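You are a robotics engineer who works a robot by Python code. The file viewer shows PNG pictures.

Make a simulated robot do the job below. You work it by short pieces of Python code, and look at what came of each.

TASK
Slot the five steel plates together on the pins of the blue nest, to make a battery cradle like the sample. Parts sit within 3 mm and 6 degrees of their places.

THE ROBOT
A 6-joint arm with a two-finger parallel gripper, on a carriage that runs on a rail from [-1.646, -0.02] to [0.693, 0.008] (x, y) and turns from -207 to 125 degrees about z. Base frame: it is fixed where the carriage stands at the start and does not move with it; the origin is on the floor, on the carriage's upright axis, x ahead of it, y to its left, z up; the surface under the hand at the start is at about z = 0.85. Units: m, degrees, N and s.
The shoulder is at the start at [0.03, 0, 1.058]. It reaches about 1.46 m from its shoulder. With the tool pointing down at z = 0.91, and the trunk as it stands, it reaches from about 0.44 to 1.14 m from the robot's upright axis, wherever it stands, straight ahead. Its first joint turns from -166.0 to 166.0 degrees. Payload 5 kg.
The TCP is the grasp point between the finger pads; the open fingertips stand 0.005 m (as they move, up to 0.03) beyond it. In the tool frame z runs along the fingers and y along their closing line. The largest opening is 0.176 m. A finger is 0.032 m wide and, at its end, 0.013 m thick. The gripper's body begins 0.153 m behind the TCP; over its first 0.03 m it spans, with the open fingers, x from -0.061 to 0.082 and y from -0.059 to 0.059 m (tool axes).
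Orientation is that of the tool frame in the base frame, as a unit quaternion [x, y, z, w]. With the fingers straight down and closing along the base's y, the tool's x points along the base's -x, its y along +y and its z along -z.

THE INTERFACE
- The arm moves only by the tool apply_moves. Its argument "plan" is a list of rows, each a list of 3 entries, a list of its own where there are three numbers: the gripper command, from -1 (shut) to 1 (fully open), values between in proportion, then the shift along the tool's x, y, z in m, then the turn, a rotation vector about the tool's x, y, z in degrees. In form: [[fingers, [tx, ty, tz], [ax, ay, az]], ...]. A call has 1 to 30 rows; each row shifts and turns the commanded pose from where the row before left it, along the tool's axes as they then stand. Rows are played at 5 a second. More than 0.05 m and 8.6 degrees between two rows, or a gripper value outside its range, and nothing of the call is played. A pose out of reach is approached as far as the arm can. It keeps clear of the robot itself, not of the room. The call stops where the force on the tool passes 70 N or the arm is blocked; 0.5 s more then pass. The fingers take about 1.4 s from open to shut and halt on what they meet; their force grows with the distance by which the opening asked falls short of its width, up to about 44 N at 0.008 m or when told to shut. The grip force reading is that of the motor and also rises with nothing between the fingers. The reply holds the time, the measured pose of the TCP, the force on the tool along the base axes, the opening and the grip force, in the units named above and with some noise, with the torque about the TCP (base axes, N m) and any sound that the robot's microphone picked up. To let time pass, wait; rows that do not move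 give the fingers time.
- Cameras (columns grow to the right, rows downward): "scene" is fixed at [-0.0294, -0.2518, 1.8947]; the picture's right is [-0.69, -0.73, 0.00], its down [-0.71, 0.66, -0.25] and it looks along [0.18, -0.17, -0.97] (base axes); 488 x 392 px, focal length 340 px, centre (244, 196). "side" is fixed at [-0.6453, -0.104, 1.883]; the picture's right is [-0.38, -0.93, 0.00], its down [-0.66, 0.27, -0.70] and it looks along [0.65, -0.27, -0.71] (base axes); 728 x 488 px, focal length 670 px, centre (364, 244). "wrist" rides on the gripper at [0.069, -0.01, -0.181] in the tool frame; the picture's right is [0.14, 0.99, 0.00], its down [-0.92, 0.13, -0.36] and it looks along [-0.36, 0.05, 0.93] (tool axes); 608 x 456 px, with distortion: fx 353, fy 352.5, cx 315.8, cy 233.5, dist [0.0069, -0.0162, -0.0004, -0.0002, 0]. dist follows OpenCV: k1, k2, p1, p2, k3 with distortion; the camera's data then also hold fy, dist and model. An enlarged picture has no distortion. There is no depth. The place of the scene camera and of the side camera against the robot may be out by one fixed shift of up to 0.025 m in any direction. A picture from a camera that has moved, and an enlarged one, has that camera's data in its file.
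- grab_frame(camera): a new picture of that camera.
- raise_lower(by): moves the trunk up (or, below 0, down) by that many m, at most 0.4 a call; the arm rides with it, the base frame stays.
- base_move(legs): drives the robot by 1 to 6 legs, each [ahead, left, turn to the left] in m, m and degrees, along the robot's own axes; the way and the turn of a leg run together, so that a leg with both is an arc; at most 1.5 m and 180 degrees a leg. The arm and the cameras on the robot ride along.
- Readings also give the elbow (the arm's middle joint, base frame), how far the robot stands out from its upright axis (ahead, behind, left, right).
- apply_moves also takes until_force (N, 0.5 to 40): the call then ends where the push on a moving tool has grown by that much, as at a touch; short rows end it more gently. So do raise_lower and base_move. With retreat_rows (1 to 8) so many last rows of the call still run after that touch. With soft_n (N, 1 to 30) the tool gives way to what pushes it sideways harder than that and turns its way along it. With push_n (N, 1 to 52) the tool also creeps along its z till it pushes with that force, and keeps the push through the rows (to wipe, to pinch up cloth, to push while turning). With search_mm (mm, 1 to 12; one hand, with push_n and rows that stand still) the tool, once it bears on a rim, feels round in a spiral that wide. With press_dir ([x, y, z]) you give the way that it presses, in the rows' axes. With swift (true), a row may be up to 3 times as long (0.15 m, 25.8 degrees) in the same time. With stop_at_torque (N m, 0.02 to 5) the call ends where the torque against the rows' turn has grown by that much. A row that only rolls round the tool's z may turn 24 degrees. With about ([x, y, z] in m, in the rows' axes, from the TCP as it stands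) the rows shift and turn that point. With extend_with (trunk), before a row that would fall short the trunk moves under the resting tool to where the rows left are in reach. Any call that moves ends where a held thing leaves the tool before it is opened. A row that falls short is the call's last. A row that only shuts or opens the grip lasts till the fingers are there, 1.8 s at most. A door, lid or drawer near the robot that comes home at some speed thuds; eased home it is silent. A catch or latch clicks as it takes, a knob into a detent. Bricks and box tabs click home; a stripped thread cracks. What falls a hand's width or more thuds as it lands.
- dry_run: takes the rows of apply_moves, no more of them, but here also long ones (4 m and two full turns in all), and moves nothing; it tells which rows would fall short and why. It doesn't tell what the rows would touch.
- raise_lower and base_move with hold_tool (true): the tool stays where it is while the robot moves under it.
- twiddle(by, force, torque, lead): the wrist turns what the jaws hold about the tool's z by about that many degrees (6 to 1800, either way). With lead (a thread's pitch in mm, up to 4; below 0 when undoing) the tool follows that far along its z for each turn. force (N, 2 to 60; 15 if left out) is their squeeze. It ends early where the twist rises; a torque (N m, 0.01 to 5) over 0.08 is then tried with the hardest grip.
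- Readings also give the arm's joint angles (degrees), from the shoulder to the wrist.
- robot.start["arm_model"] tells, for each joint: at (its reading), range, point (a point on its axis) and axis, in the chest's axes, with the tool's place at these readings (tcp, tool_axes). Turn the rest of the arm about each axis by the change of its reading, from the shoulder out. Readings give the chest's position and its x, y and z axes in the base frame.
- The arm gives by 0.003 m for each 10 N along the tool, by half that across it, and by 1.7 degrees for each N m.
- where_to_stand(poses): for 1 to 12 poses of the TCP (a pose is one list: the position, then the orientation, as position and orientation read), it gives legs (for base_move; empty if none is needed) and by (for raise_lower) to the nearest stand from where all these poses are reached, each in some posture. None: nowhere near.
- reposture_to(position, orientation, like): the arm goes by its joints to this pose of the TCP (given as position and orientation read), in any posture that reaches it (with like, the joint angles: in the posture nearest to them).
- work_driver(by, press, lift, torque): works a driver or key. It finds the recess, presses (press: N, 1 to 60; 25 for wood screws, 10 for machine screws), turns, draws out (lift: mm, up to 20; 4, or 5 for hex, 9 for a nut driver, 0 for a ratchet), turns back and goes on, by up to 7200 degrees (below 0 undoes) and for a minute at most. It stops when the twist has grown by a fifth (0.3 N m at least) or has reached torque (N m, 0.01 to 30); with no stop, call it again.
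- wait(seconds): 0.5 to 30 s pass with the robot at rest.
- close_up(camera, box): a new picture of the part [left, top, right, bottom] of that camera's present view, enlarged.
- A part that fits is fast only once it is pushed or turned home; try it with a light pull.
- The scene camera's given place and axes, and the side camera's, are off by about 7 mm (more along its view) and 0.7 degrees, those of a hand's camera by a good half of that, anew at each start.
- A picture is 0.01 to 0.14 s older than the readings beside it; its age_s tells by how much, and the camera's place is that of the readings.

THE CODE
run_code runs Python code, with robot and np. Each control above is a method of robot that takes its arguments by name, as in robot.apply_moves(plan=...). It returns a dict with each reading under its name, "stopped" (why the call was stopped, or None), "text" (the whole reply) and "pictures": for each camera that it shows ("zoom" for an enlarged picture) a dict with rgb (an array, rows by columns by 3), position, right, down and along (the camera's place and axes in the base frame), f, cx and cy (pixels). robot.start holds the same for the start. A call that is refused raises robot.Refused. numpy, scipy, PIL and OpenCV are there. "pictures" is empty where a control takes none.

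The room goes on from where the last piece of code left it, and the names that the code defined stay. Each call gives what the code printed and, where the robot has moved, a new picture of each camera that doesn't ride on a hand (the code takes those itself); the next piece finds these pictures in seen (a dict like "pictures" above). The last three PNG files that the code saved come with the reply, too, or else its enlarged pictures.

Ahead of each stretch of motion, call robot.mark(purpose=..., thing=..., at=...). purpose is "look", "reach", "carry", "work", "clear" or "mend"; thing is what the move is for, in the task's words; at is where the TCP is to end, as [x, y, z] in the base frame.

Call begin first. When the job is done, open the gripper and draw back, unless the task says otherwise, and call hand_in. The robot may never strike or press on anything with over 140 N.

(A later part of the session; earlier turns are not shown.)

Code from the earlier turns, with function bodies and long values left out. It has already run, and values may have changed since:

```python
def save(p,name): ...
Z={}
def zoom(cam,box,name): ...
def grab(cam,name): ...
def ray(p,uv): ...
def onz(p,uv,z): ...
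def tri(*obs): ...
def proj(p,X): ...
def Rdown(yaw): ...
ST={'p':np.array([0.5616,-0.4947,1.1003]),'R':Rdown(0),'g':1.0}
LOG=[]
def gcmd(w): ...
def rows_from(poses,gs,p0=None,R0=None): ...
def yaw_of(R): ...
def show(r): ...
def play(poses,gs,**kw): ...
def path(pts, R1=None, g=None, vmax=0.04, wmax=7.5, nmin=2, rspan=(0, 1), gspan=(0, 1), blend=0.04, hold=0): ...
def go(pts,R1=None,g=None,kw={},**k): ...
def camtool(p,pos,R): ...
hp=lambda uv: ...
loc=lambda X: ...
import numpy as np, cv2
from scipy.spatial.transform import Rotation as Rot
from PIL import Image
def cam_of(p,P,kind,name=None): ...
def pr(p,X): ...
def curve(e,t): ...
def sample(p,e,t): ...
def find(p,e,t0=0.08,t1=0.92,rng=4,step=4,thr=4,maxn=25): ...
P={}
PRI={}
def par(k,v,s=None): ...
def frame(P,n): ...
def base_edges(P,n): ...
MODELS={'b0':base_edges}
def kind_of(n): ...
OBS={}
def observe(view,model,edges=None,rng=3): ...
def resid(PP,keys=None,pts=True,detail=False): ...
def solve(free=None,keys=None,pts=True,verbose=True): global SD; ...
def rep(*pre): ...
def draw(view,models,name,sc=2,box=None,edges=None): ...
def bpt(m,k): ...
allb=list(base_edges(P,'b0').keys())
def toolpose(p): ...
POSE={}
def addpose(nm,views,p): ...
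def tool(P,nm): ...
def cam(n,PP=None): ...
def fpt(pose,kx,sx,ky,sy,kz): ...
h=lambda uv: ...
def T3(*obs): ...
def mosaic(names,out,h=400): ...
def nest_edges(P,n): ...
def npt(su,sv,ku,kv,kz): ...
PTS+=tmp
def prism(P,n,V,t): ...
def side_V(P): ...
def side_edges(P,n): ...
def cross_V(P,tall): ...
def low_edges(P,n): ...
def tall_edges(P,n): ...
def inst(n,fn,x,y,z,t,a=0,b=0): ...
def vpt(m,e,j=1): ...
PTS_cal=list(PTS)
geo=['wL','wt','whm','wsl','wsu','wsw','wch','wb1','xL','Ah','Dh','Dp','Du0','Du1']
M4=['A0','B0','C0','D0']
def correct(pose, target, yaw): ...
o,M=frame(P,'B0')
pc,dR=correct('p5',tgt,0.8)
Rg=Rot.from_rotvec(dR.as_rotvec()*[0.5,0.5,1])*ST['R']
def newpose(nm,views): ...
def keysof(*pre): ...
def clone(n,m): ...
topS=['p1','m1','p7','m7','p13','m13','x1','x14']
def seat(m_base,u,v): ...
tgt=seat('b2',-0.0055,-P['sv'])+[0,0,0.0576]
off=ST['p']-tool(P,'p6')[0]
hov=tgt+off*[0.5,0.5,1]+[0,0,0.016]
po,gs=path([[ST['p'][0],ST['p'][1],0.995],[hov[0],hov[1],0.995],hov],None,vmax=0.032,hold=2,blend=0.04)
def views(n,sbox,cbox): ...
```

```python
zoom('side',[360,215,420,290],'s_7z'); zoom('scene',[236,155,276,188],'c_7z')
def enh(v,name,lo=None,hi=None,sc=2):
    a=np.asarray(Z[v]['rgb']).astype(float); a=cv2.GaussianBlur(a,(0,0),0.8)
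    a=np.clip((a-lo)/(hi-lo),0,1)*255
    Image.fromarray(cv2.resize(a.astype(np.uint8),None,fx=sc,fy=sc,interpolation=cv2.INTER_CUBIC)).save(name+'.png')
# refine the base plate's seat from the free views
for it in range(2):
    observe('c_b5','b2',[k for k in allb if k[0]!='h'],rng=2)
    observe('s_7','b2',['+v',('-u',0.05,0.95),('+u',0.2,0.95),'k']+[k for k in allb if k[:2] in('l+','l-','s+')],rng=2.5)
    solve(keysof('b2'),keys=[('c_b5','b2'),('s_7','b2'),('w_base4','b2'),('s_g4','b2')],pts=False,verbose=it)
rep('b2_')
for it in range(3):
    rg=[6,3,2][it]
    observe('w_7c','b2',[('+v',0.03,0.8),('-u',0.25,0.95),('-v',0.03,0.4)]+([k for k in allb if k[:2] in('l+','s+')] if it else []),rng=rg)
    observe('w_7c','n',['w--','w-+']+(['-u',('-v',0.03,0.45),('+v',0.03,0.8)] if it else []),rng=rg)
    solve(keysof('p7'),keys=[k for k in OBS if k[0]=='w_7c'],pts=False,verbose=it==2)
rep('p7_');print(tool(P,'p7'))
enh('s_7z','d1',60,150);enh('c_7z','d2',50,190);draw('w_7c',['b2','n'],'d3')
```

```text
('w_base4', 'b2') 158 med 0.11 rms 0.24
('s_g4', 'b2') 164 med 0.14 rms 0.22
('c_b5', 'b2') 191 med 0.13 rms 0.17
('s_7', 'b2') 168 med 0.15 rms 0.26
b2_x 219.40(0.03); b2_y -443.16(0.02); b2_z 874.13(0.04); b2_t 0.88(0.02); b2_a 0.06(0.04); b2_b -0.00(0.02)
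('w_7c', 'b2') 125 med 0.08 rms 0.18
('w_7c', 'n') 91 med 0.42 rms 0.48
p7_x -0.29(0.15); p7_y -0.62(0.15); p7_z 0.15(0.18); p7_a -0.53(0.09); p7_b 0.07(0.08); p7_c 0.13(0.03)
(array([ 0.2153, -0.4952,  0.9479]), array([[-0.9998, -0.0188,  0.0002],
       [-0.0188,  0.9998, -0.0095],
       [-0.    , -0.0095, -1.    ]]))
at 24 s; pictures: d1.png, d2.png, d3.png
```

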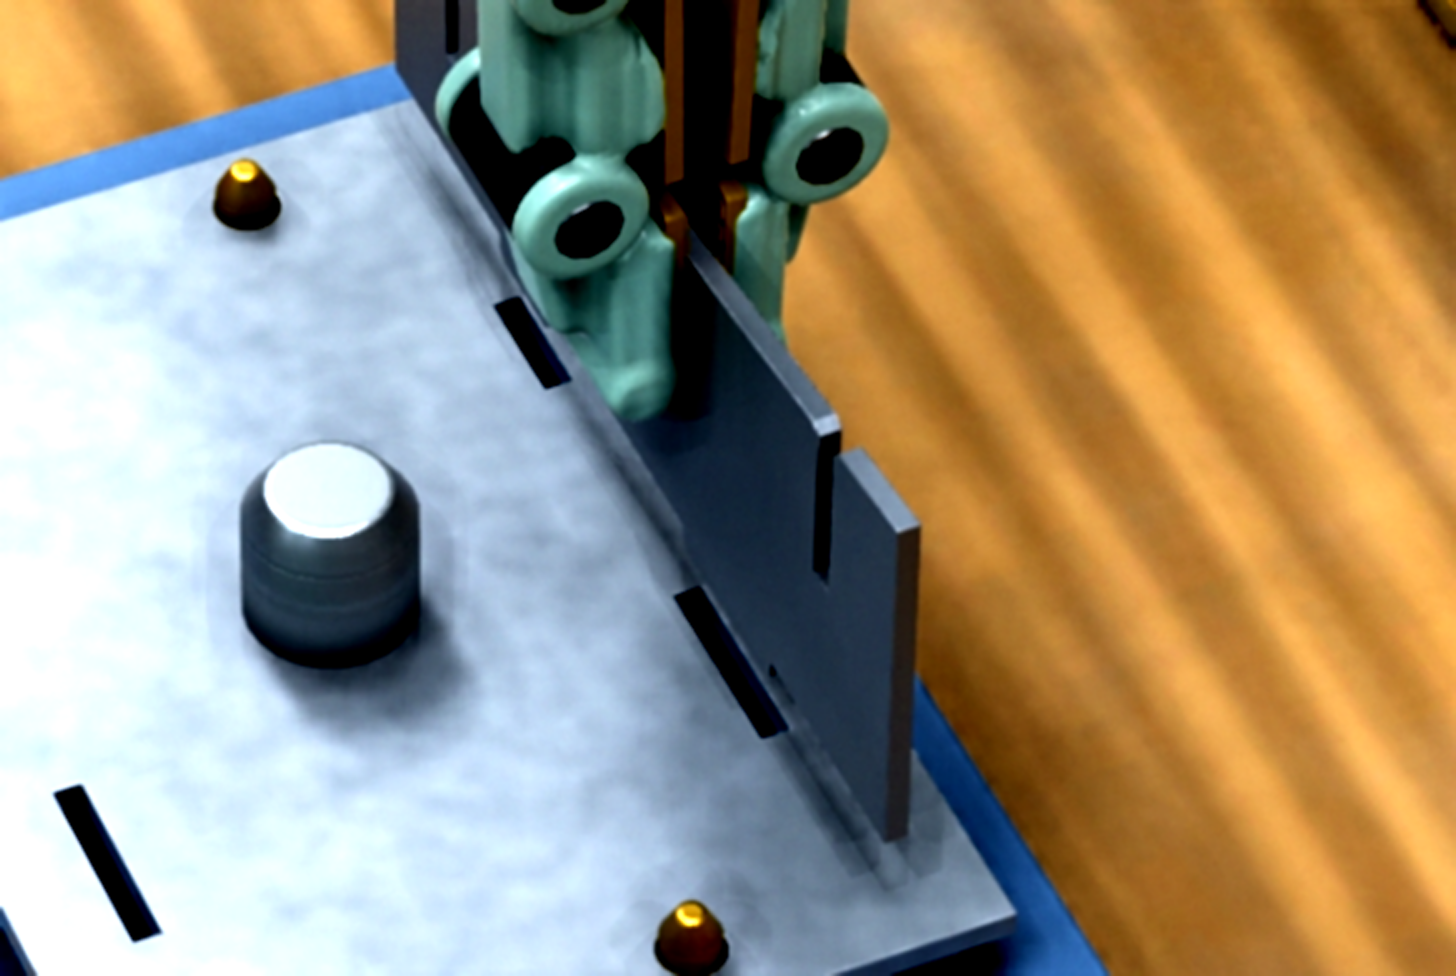

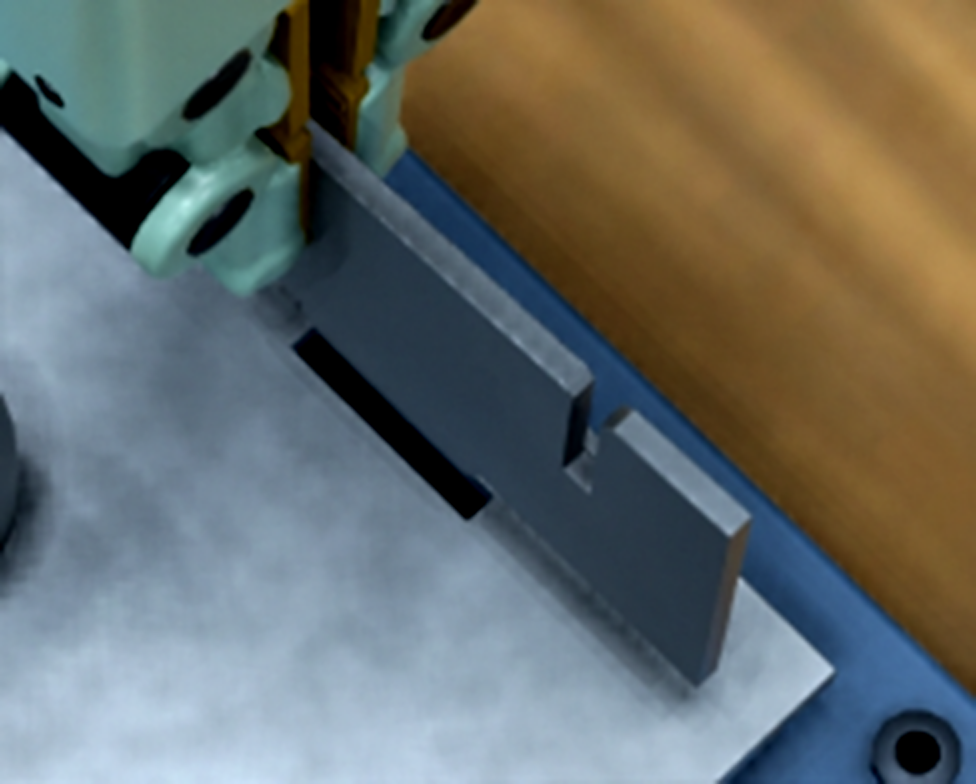

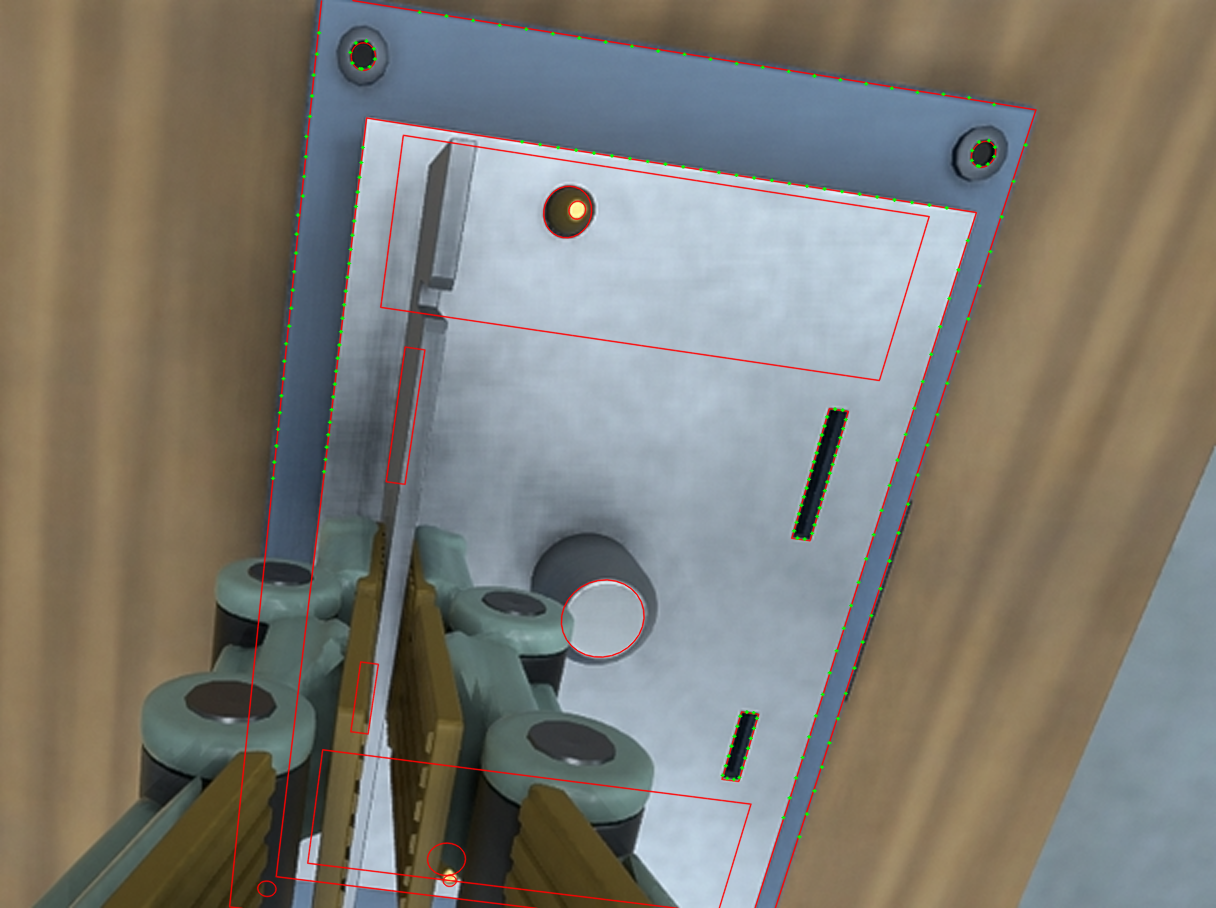

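```python
observe('w_7c','n',['w--','w-+'],rng=2)
observe('w_7c','b2',[('+v',0.03,0.8),('-u',0.25,0.95),('-v',0.03,0.4),('k',0.0,0.6)]+[k for k in allb if k[:2] in('l+','s+')],rng=2)
solve(keysof('p7'),keys=[k for k in OBS if k[0]=='w_7c'],pts=False);rep('p7_')
def carry(n,m,pa,pb,d=(0,0,0)):
    oa,Ra=tool(P,pa);ob,Rb=tool(P,pb);o,M=frame(P,m)
    o2=ob+Rb@Ra.T@(o+np.array(d)-oa); M2=Rb@Ra.T@M
    t=np.arctan2(M2[1,0],M2[0,0]); rv=(Rot.from_euler('z',t).inv()*Rot.from_matrix(M2)).as_rotvec()
    inst(n,MODELS[m],*o2,np.degrees(t),rv[0],rv[1])
carry('B1','B0','p6','p7',(0.0003,0.0005,0))
tmp=[]
for v,L in [('s_7z',{'p1':(899,533),'m1':(920,526),'p0':(888,841),'m0':(907,835),'p15':(396,64)}),('c_7z',{'p1':(731,535),'m1':(750,516),'p0':(698,688)})]:
    for e,uv in L.items(): tmp.append((v,vpt('B1',e),h(uv),1.0))
for v,L in [('w_7a',{'m1':(686,163),'p1':(771,175),'m0':(601,253)}),('w_7b',{'m14':(433,750),'p14':(487,756)})]:
    for e,uv in L.items(): tmp.append((v,vpt('B1',e),h(uv),1.5))
PTS[:]=tmp; solve(keysof('B1'),keys=[]); PTS[:]=PTS_cal
for it in range(2):
    observe('w_7a','B1',['p1','m1','x1','x3','x5',('p7',0.02,0.06),('m7',0.02,0.06),'m0',('m23',0.05,0.95)],rng=3)
    observe('w_7b','B1',['p13','m13','x14','x8','x12',('p7',0.6,0.98)],rng=3)
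    observe('s_7z','B1',['p1','m1','x1','p0','m0','x0',('p7',0.03,0.3),('m7',0.03,0.3),('p14',0.7,0.95),('p15',0.05,0.6)],rng=3)
    observe('s_7','B1',['p14','m13','x14',('p15',0.05,0.6)],rng=2)
    observe('c_7z','B1',['p1','m1','x1','m0',('p7',0.03,0.3),('m7',0.03,0.3),('p23',0.4,0.95)],rng=3)
    solve(keysof('B1','p7'),keys=[k for k in OBS if k[1]=='B1' or k[0]=='w_7c'],pts=False,verbose=it)
rep('B1_','p7_');print(tool(P,'p7'))
def inbase(m,b='b2'):
    o,M=frame(P,m);ob,Mb=frame(P,b); print(m,'in base mm',Mb.T@(o-ob)*1000,'rot',Rot.from_matrix(Mb.T@M).as_rotvec(degrees=True))
inbase('B1')
draw('w_7a',['B1'],'d1');draw('s_7z',['B1'],'d2');draw('c_7z',['B1'],'d3')
```

```text
('w_7c', 'b2') 143 med 0.10 rms 0.20
('w_7c', 'n') 18 med 0.11 rms 0.20
p7_x -0.44(0.15); p7_y -1.27(0.14); p7_z -0.55(0.20); p7_a -0.06(0.09); p7_b -0.08(0.08); p7_c 0.11(0.04)
('s_7z', 'pts') 10 med 0.84 rms 1.08
('c_7z', 'pts') 6 med 1.15 rms 1.45
('w_7a', 'pts') 6 med 0.54 rms 0.70
('w_7b', 'pts') 4 med 0.27 rms 0.31
('w_7c', 'b2') 143 med 0.13 rms 0.25
('w_7c', 'n') 18 med 0.21 rms 0.23
('w_7a', 'B1') 102 med 0.15 rms 0.29
('w_7b', 'B1') 68 med 0.44 rms 0.67
('s_7z', 'B1') 108 med 0.33 rms 0.51
('s_7', 'B1') 28 med 0.15 rms 0.37
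('c_7z', 'B1') 113 med 0.45 rms 0.62
B1_x 220.69(0.06); B1_y -496.18(0.03); B1_z 889.19(0.09); B1_t 1.16(0.02); B1_a -0.53(0.03); B1_b 0.06(0.04); p7_x -0.36(0.06); p7_y -1.47(0.04); p7_z -1.17(0.09); p7_a 0.19(0.03); p7_b -0.05(0.04); p7_c 0.16(0.02)
(array([ 0.2152, -0.4961,  0.9466]), array([[-0.9998, -0.0193,  0.0024],
       [-0.0193,  0.9998,  0.0029],
       [-0.0024,  0.0029, -1.    ]]))
B1 in base mm [  0.4679 -53.0145  15.1162] rot [-0.5896  0.0576  0.2747]
at 24 s; pictures: d1.png, d2.png, d3.png
```

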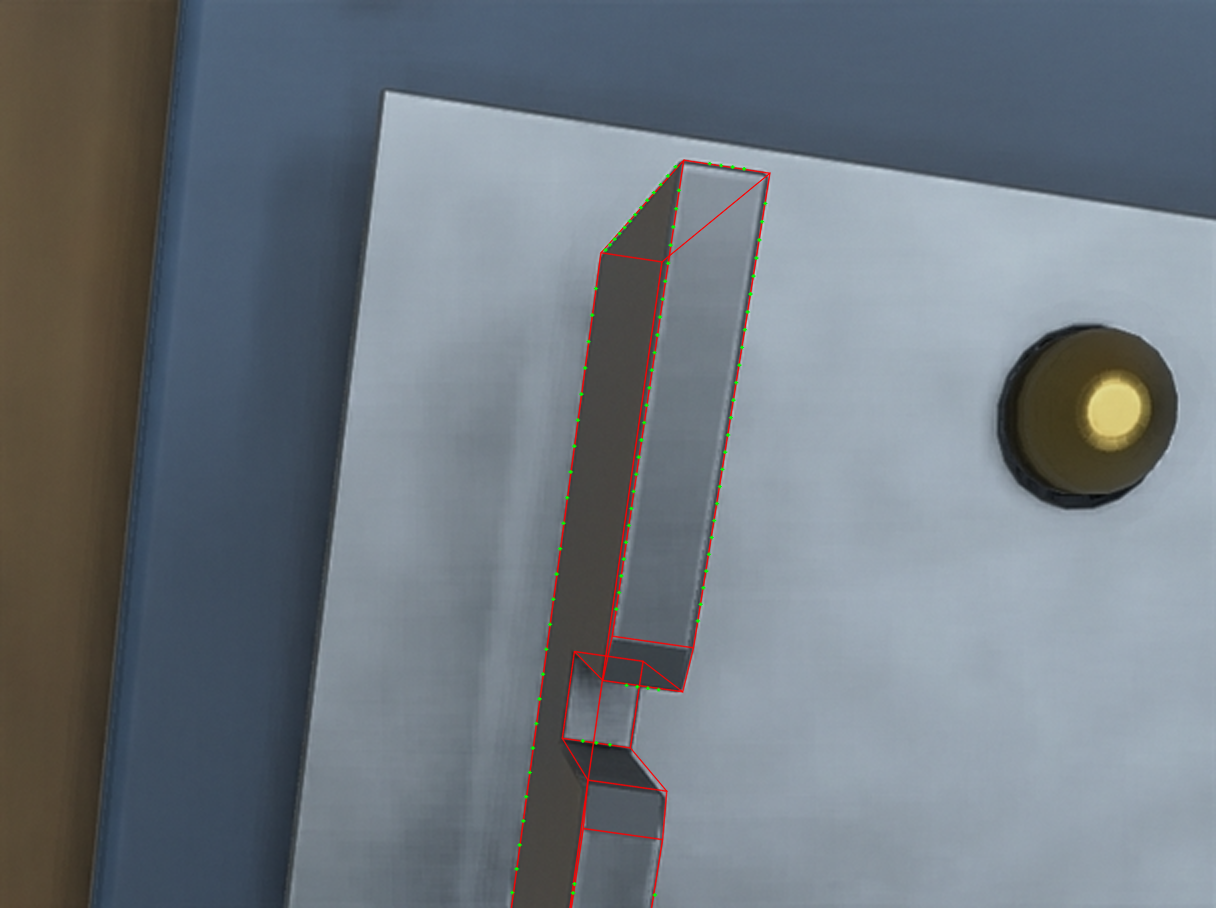

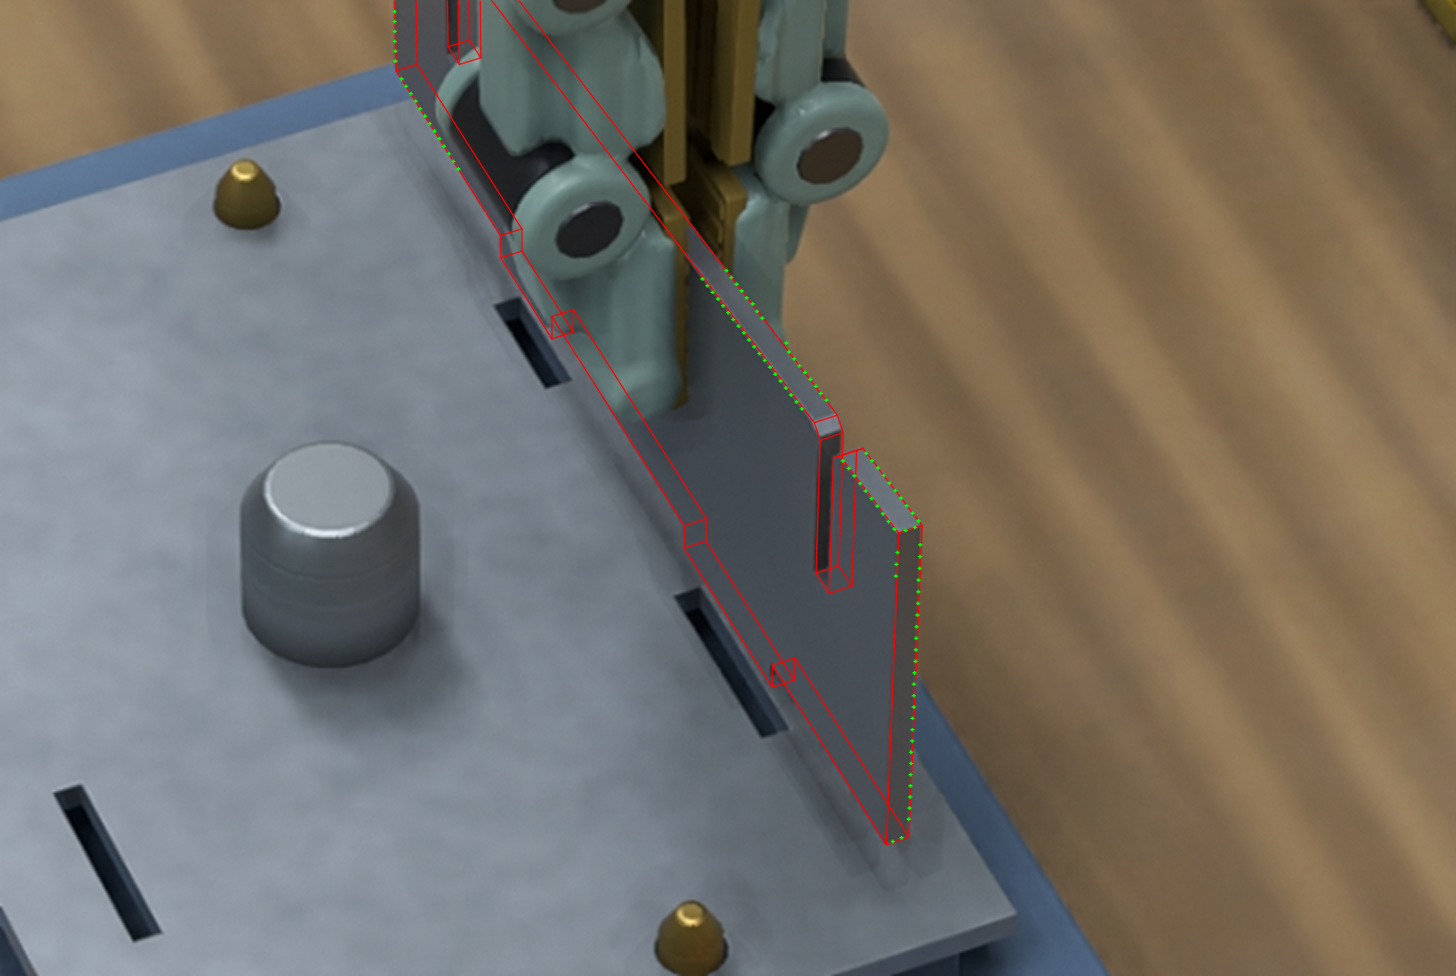

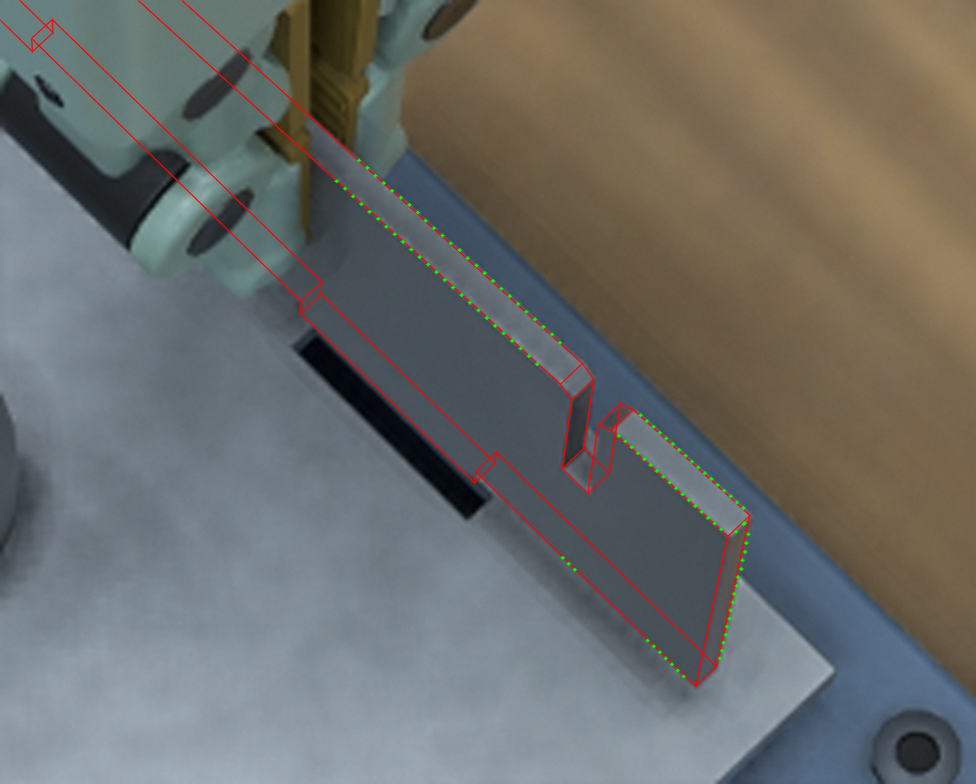

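```python
def align(m,pose,u,v,yaw=0,b='b2',gain=(0.8,0.8,1)):
    # new commanded pose that brings the held plate m over (u,v) of the base plate, same height
    o,M=frame(P,m);ob,Mb=frame(P,b); ot,Rt=tool(P,pose)
    Mt=Mb@Rot.from_euler('z',yaw,degrees=True).as_matrix()
    dR=Rot.from_rotvec(Rot.from_matrix(Mt@M.T).as_rotvec()*gain)
    hgt=(Mb.T@(o-ob))[2]
    o2=ob+Mb@np.array([u,v,hgt])
    dp=o2+dR.apply(ot-o)-ot
    print('shift',dp*1000,'turn',dR.as_rotvec(degrees=True),'height',hgt*1000)
    return ST['p']+dp,dR*ST['R'],hgt
pc,Rc,hg=align('B1','p7',0.0001,-P['sv'])
robot.mark(purpose='carry',thing='first side wall',at=[float(x) for x in pc-[0,0,hg]])
dz=[2,4,6,7.5,9,10.5,12,13.5,15,16.5,18,19.5]
r=play([(pc-[0,0,d/1000],Rc) for d in dz],[-1]*len(dz),until_force=8)
views(8,[360,215,420,290],[236,155,276,188]); zoom('side',[320,190,440,310],'s_8w')
save(Z['w_8c'],'d1.png');save(Z['s_8'],'d2.png');save(Z['c_8'],'d3.png')
```

```text
shift [-0.4237  0.6214 -0.0037] turn [ 0.4723 -0.0386 -0.2748] height 15.11618380114491
t 26.0 pos [0.215, -0.494, 0.9364] yaw 0.34 z [ 0.002   0.016  -0.9999] F [-0.1, 0.6, 0.0] T [0.05, 0.18, -0.05] open 0.0042 grip 39.6 stopped stopped in row 9: the force on the tool changed by as much as was asked; the commanded pose now lies on the row's line, as far along as the tool got
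at 26 s; pictures: scene, side, d1.png, d2.png, d3.png
```

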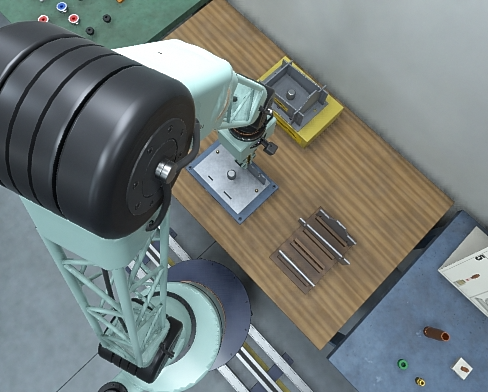

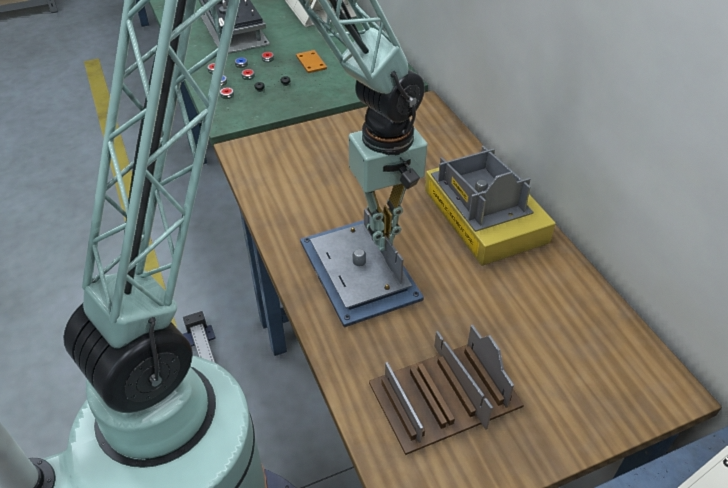

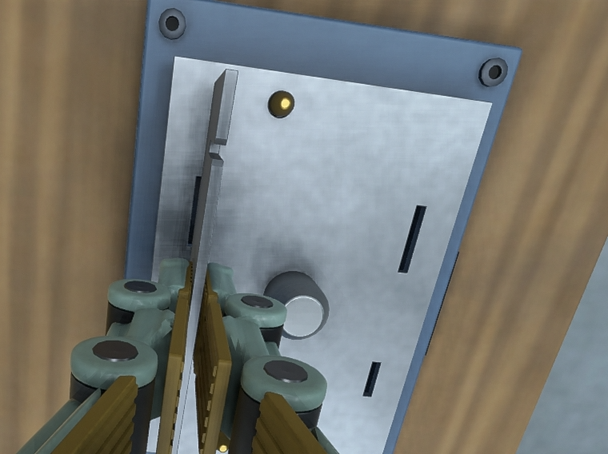

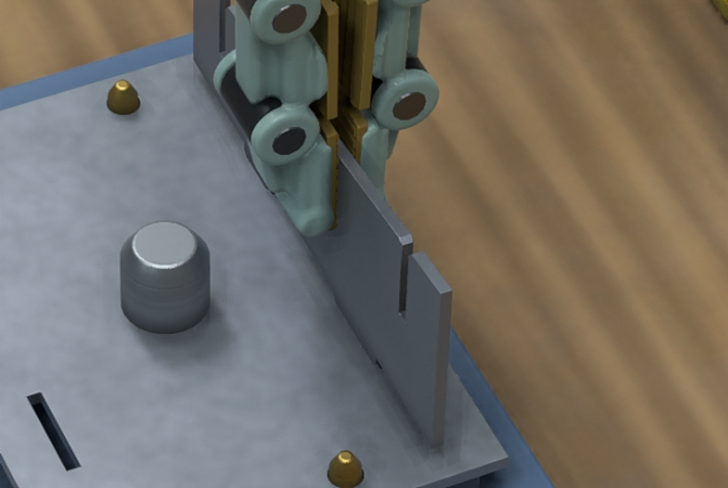

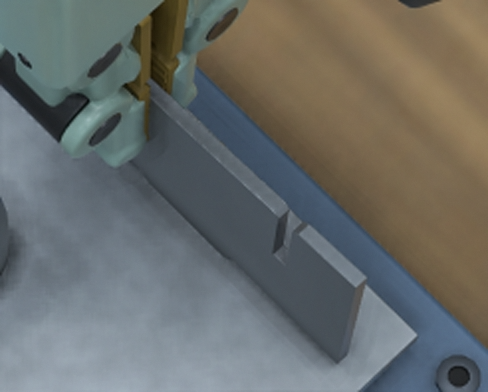

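```python
def fit_tool(n,eb,en=['w--','w-+'],b='b2'):
    v='w_%dc'%n; pn='p%d'%n
    for it in range(3):
        rg=[7,3,2][it]
        observe(v,b,[e for e in eb if it or not(isinstance(e,str) and e[0] in 'ls')],rng=rg)
        observe(v,'n',en,rng=min(rg,4))
        solve(keysof(pn),keys=[(v,b),(v,'n')],pts=False,verbose=it==2)
eb1=[('+v',0.03,0.8),('-u',0.25,0.95),('-v',0.03,0.4),('k',0.0,0.5)]+[k for k in allb if k[:2] in('l+','s+')]
fit_tool(8,eb1)
def fit_side(m,n,extra={}):
    for it in range(2):
        observe('w_%da'%n,m,['p1','m1','x1','x3','x5',('p7',0.02,0.06),('m7',0.02,0.06),'m0',('m23',0.05,0.95)],rng=3)
        observe('w_%db'%n,m,['p13','m13','x14','x8','x12',('p7',0.6,0.98)],rng=3)
        observe('s_%d'%n,m,['p1','m1','x1','p0','m0','x0',('p7',0.03,0.3),('m7',0.03,0.3),('p14',0.5,0.95),('p15',0.05,0.4)],rng=3)
        observe('c_%d'%n,m,['p1','m1','x1','m0',('p7',0.03,0.3),('m7',0.03,0.3),('p23',0.4,0.95)],rng=3)
        solve(keysof(m,'p%d'%n),keys=[k for k in OBS if k[1]==m or k[0]=='w_%dc'%n],pts=False,verbose=it)
    rep(m+'_','p%d_'%n);print(tool(P,'p%d'%n));inbase(m)
carry('B2','B1','p7','p8'); inbase('B2'); fit_side('B2',8)
print(ST['last']['joint angles'],LOG[-2]['joint angles'])
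draw('w_8c',['B2','b2'],'d1');draw('s_8',['B2'],'d2')
```

```text
('w_8c', 'b2') 143 med 0.08 rms 0.21
('w_8c', 'n') 19 med 0.13 rms 0.23
B2 in base mm [  0.0721 -50.6392   5.3002] rot [-0.0859  0.019  -0.2793]
('w_8c', 'b2') 143 med 0.15 rms 0.30
('w_8c', 'n') 19 med 0.31 rms 0.35
('w_8a', 'B2') 101 med 0.15 rms 0.66
('w_8b', 'B2') 68 med 0.41 rms 0.58
('s_8', 'B2') 98 med 0.46 rms 0.66
('c_8', 'B2') 119 med 0.46 rms 0.86
p8_x 0.38(0.05); p8_y -1.16(0.04); p8_z -1.11(0.10); p8_a 0.37(0.04); p8_b -0.08(0.04); p8_c 0.16(0.02); B2_x 220.30(0.05); B2_y -493.65(0.03); B2_z 878.43(0.11); B2_t 0.68(0.02); B2_a 0.42(0.04); B2_b 0.08(0.05)
(array([ 0.2149, -0.4944,  0.9359]), array([[-0.9999, -0.0107,  0.0019],
       [-0.0107,  0.9998,  0.0185],
       [-0.0021,  0.0185, -0.9998]]))
B2 in base mm [  0.1199 -50.4958   4.3469] rot [ 0.3641  0.0813 -0.2053]
[69.7, 19.5, 0.0, 130.8, 0.6, 30.4, -70.7] [69.6, 18.5, 0.0, 130.6, 0.1, 31.0, -70.6]
at 26 s; pictures: d1.png, d2.png
```

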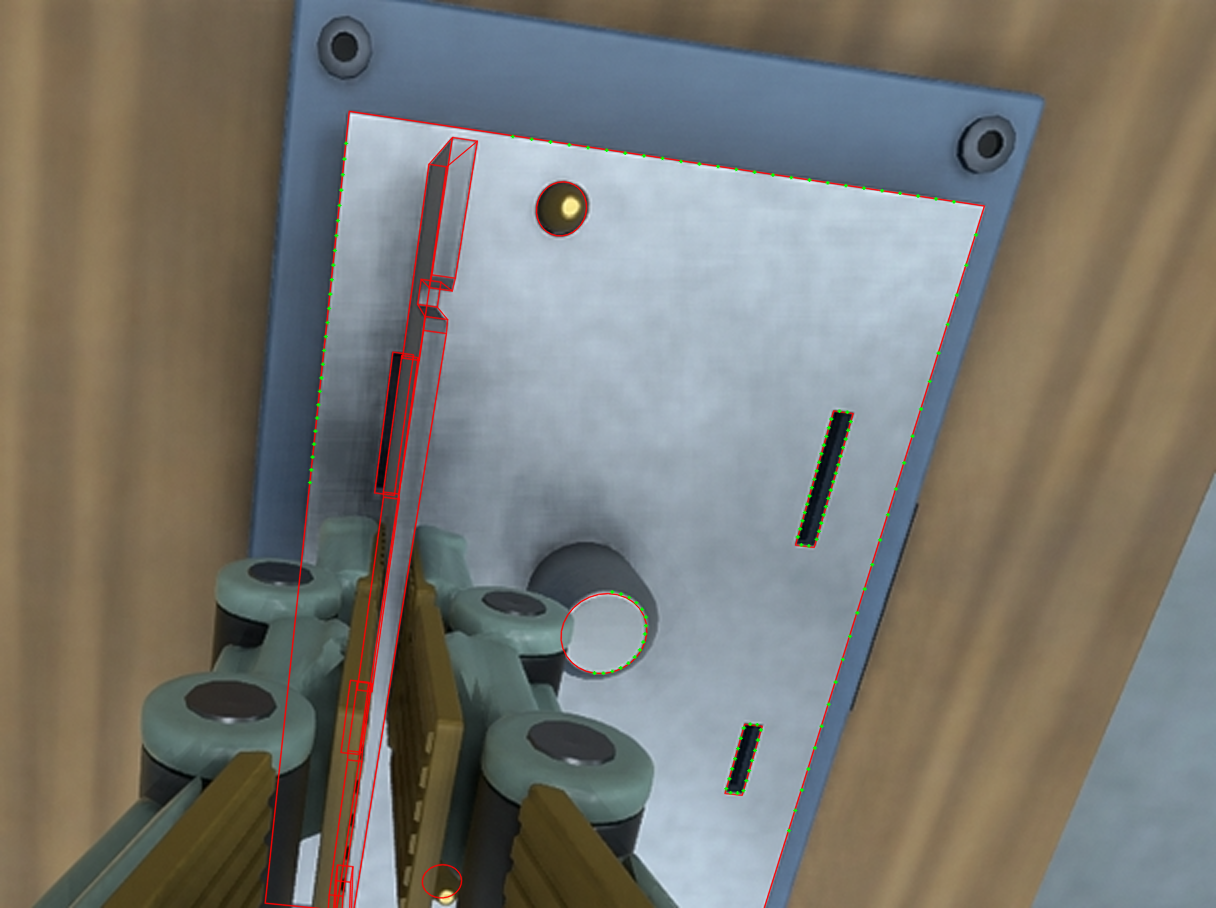

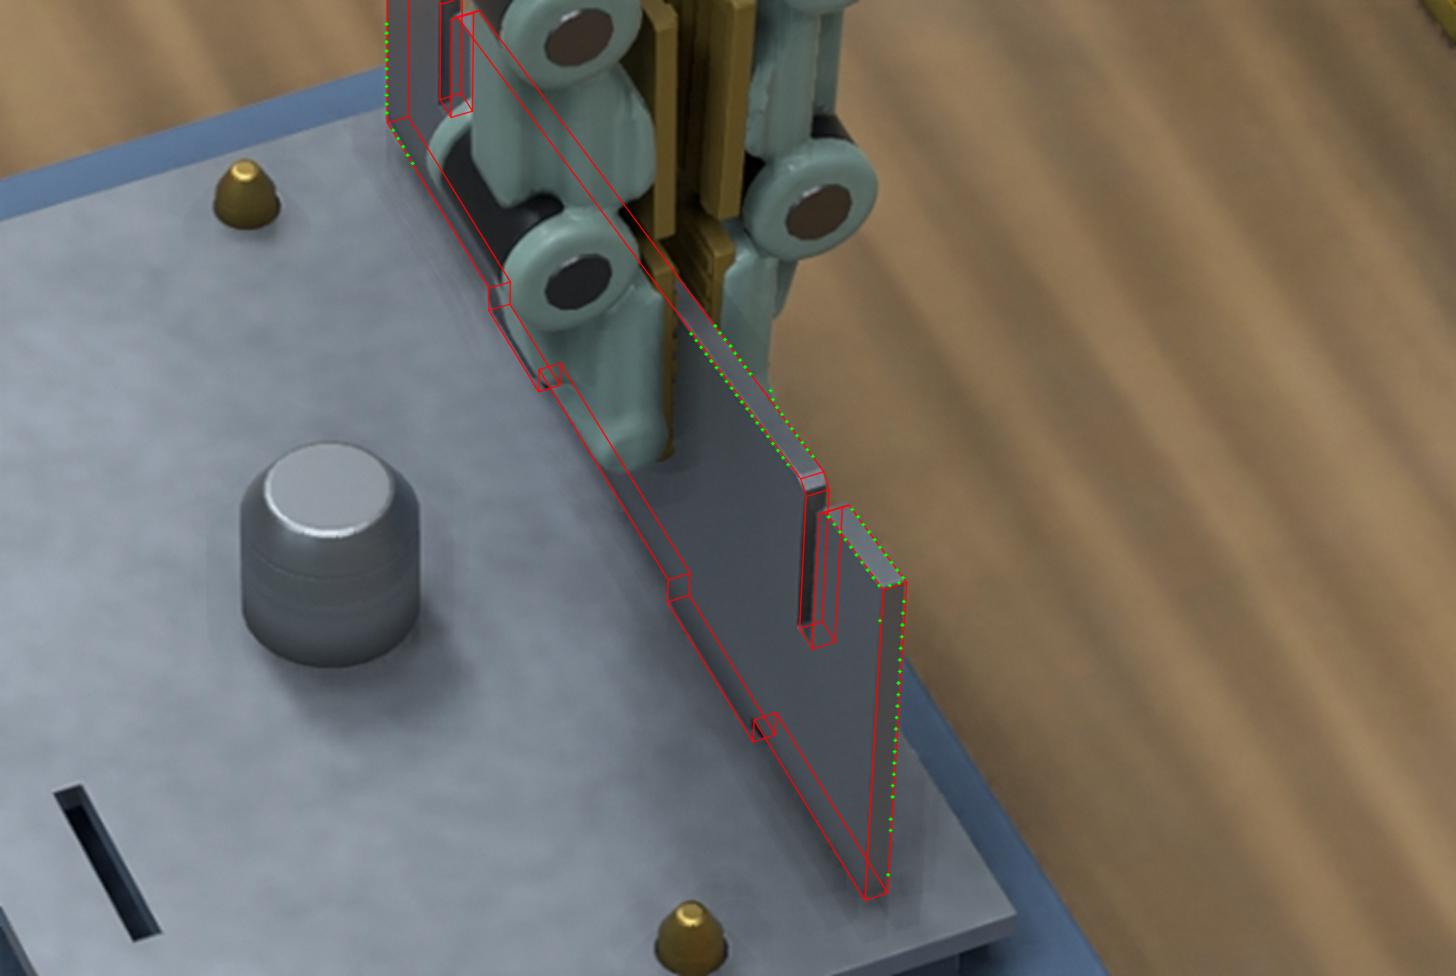

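```python
robot.mark(purpose='work',thing='first side wall',at=[0.215,-0.4955,0.9315])
pa=np.array([pc[0],pc[1],0.936]); ST['p']=pa.copy(); ST['R']=Rc
poses=[]
for i,s in enumerate([0.25,0.5,0.7,0.85,1,1,1,1]):
    dR=Rot.from_rotvec(np.radians([-0.3,0,0.15])*min(1,s*2))
    poses.append((pa+np.array([0,-0.0016*s,0]),dR*Rc))
r=play(poses,[-1]*len(poses),push_n=5)
print(r['text']); CMD=poses[-1]
views(9,[360,215,420,290],[236,155,276,188])
fit_tool(9,eb1); carry('B3','B2','p8','p9'); fit_side('B3',9)
save(Z['w_9c'],'d1.png');save(Z['s_9'],'d2.png');save(Z['c_9'],'d3.png')
```

```text
t 27.8 pos [0.2136, -0.4951, 0.9316] yaw 0.92 z [ 0.002  0.002 -1.   ] F [1.3, 0.9, -0.6] T [0.04, -0.15, 0.05] open 0.0042 grip 39.7 stopped None
t: 27.8
position: [0.2136, -0.4951, 0.9316]
orientation: [-0.008, 1.0, 0.001, 0.001]
wrist_force: [1.3, 0.9, -0.6]
mean force: [-0.62, 0.74, -1.22]
ft_torque: [0.04, -0.15, 0.05]
opening: 0.0042
grip_force: 39.7
joint angles: [69.6, 19.8, 0.0, 131.3, 0.2, 29.0, -70.7]
elbow: [0.1225, -0.2451, 1.6552]
joints allow a turn about the tool's z of: [240.0, -100.0]
trunk travel left (down, up): [-0.025, 0.325]
robot x, y, heading: [-0.0052, 0.001, -0.1]
stands out: [0.925, 1.878, 0.316, 0.564]
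chest position: [0.0007, 0.0007, 1.0589]
chest axes: [[1.0, 0.0, 0.0001], [0.0, 1.0, -0.0002], [-0.0001, 0.0002, 1.0]]
('w_9c', 'b2') 145 med 0.11 rms 0.23
('w_9c', 'n') 20 med 0.18 rms 0.29
('w_9c', 'b2') 145 med 0.15 rms 0.30
('w_9c', 'n') 20 med 0.22 rms 0.29
('w_9a', 'B3') 83 med 0.20 rms 1.13
('w_9b', 'B3') 69 med 0.38 rms 0.52
('s_9', 'B3') 104 med 0.28 rms 0.41
('c_9', 'B3') 123 med 0.41 rms 0.63
p9_x 0.80(0.05); p9_y -1.96(0.04); p9_z -0.85(0.09); p9_a 0.21(0.03); p9_b -0.24(0.04); p9_c 0.24(0.02); B3_x 220.22(0.06); B3_y -495.41(0.03); B3_z 874.19(0.09); B3_t 1.09(0.02); B3_a 0.58(0.03); B3_b 0.11(0.04)
(array([ 0.2148, -0.4959,  0.9314]), array([[-0.9998, -0.0183,  0.0049],
       [-0.0183,  0.9998,  0.005 ],
       [-0.005 ,  0.0049, -1.    ]]))
B3 in base mm [  0.0093 -52.2489   0.1072] rot [0.5245 0.1101 0.2096]
at 28 s; pictures: scene, side, d1.png, d2.png, d3.png
```

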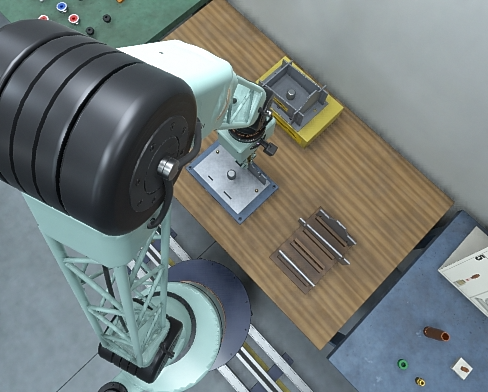

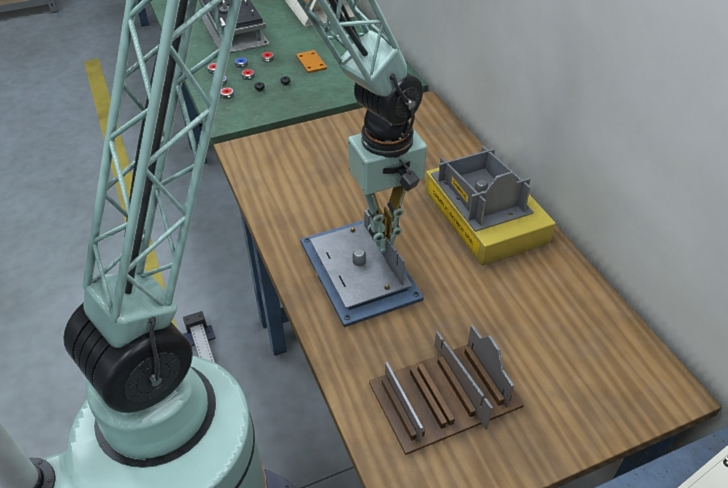

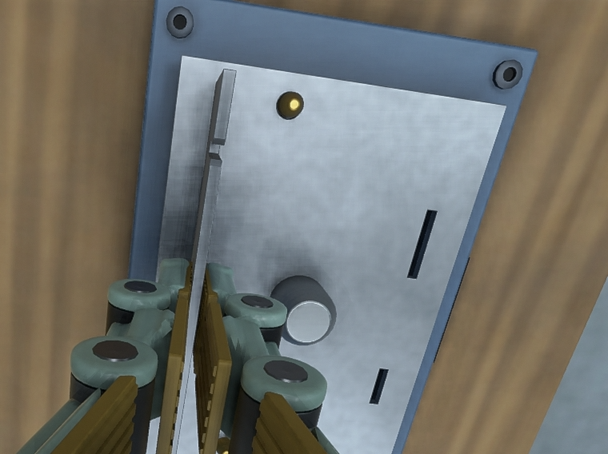

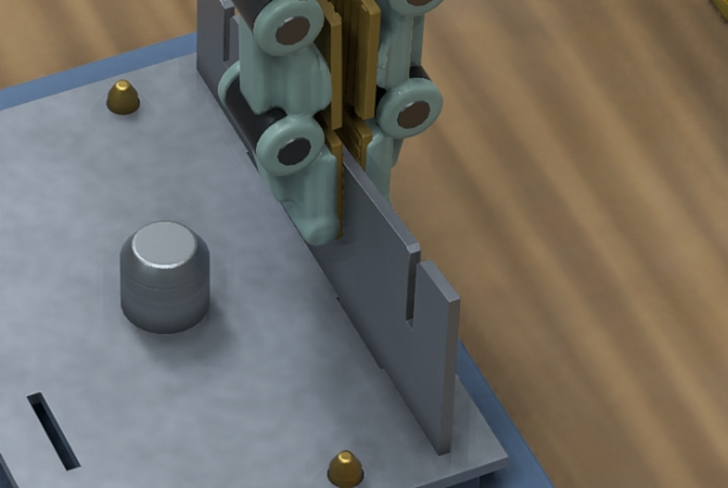

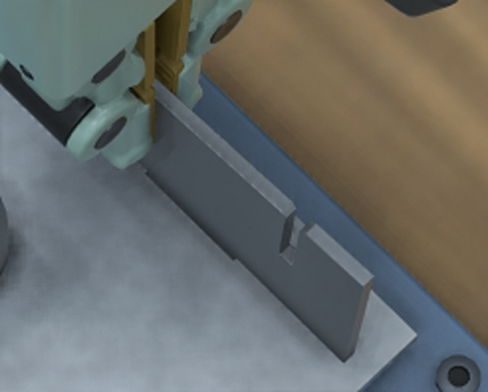

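```python
ST['p']=np.array([CMD[0][0],CMD[0][1],0.9312]);ST['R']=CMD[1]
robot.mark(purpose='clear',thing='first side wall',at=[0.215,-0.4955,0.99])
r=play([(ST['p'].copy(),ST['R'])],[gcmd(0.024)])
o,M=frame(P,'C0'); tgt=o+M@np.array([-0.0066,0,0.0576])
robot.mark(purpose='reach',thing='second side wall',at=[float(x) for x in tgt])
hv=tgt+[-0.0005,0.002,0.048]
po,gs=path([[ST['p'][0],ST['p'][1],1.005],[hv[0],hv[1],1.005],hv],Rdown(0.88),gcmd(0.024),vmax=0.04,rspan=(0.2,0.8),hold=1,blend=0.03)
r=play(po,gs)
grab('wrist','w10');zoom('wrist',[270,40,390,130],'w_10a');zoom('wrist',[250,250,370,340],'w_10b');newpose('p10',['w10','w_10a','w_10b'])
zoom('scene',[195,125,290,210],'c_10');zoom('side',[320,200,440,320],'s_10')
draw('w10',['A0','C0','D0'],'d1');save(Z['c_10'],'d2.png');save(Z['s_10'],'d3.png')
```

```text
t 29.1 pos [0.2138, -0.4953, 0.9317] yaw 0.92 z [ 0.  0. -1.] F [-0.2, 0.7, 0.0] T [0.0, 0.01, 0.01] open 0.024 grip 0.0 stopped None
t 32.4 pos [-0.1162, -0.4964, 0.965] yaw 0.92 z [ 0.002  0.002 -1.   ] F [-0.1, 0.4, 0.0] T [-0.04, 0.02, -0.03] open 0.024 grip 0.1 stopped None
at 32 s; pictures: scene, side, d1.png, d2.png, d3.png
```

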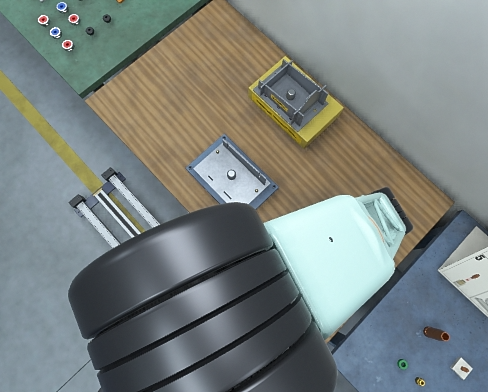

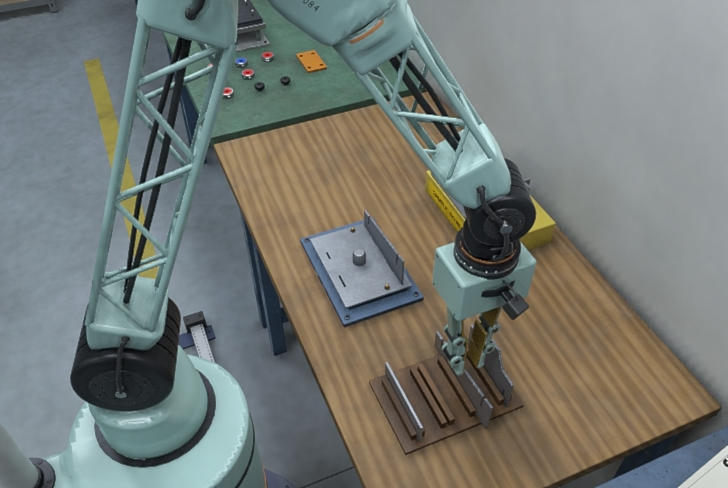

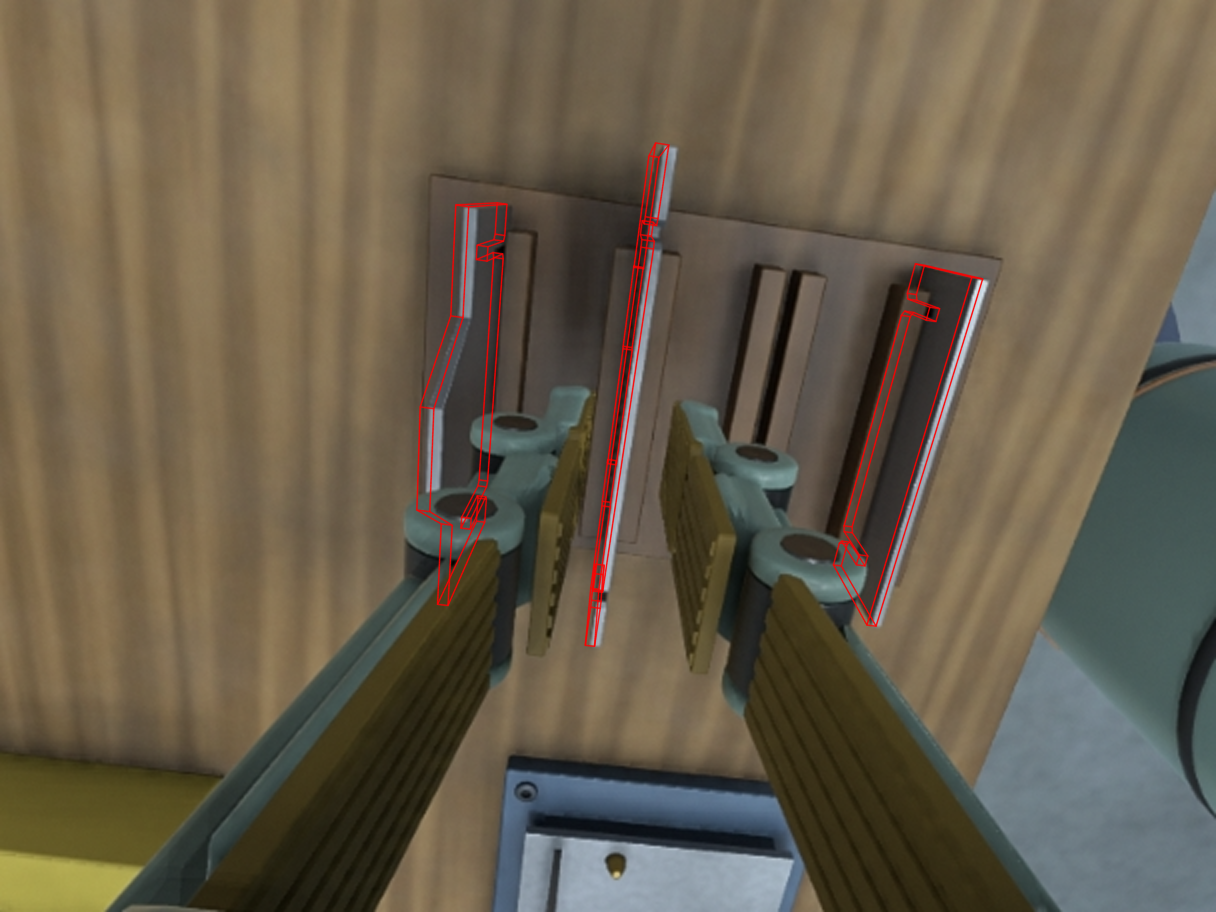

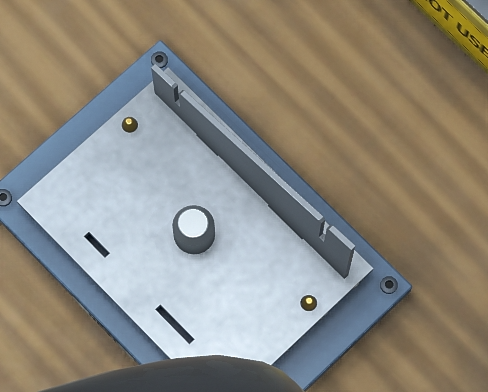

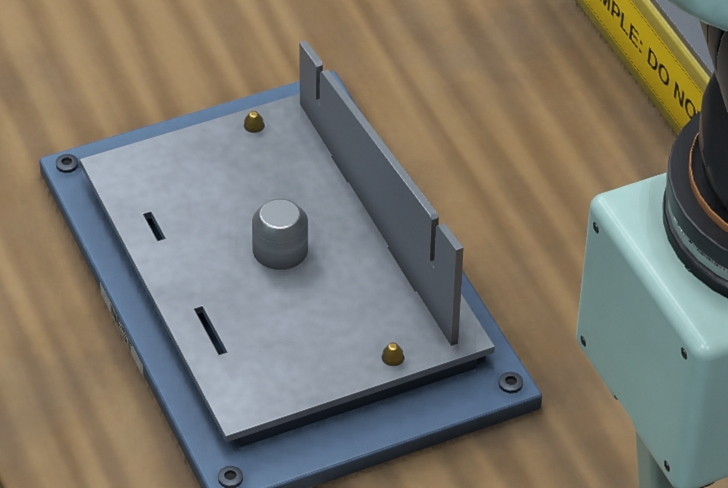

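```python
P['p10_y']=-0.0022
for it in range(3):
    rg=[3,2,2][it]
    observe('w10','D0',['m19','p19','m17','x0','p0','m18'],rng=rg)
    observe('w10','C0',['m1','p1','p7','m7','x1','x14','p13','m13'],rng=rg)
    observe('w10','A0',['p15','m15','x0','m0'],rng=rg)
    solve(keysof('p10'),keys=[k for k in OBS if k[0]=='w10'],pts=False,verbose=it==2)
rep('p10_');print(tool(P,'p10'),ST['p'])
clone('B4','B3')
for it in range(2):
    observe('s_10','B4',topS+['p0','m0','p14'],rng=2.5);observe('c_10','B4',topS+['m0','p14','p15','p19','p23'],rng=2)
    solve(keysof('B4'),keys=[('s_10','B4'),('c_10','B4')],pts=False,verbose=it)
inbase('B4')
draw('w10',['A0','C0','D0'],'d1')
```

```text
('w10', 'D0') 48 med 0.10 rms 0.23
('w10', 'C0') 78 med 0.07 rms 0.12
('w10', 'A0') 58 med 0.10 rms 0.12
p10_x -0.17(0.15); p10_y -2.32(0.09); p10_z 0.56(0.20); p10_a 0.01(0.09); p10_b -0.03(0.10); p10_c 0.09(0.04)
(array([-0.1153, -0.4978,  0.9655]), array([[-0.9998, -0.018 ,  0.0017],
       [-0.018 ,  0.9998,  0.0013],
       [-0.0017,  0.0012, -1.    ]])) [-0.1172 -0.4958  0.9662]
('s_10', 'B4') 131 med 0.15 rms 0.34
('c_10', 'B4') 129 med 0.13 rms 0.43
B4 in base mm [  0.2213 -52.0917   0.1808] rot [-0.0152  0.1282  0.1778]
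at 32 s; pictures: d1.png
```

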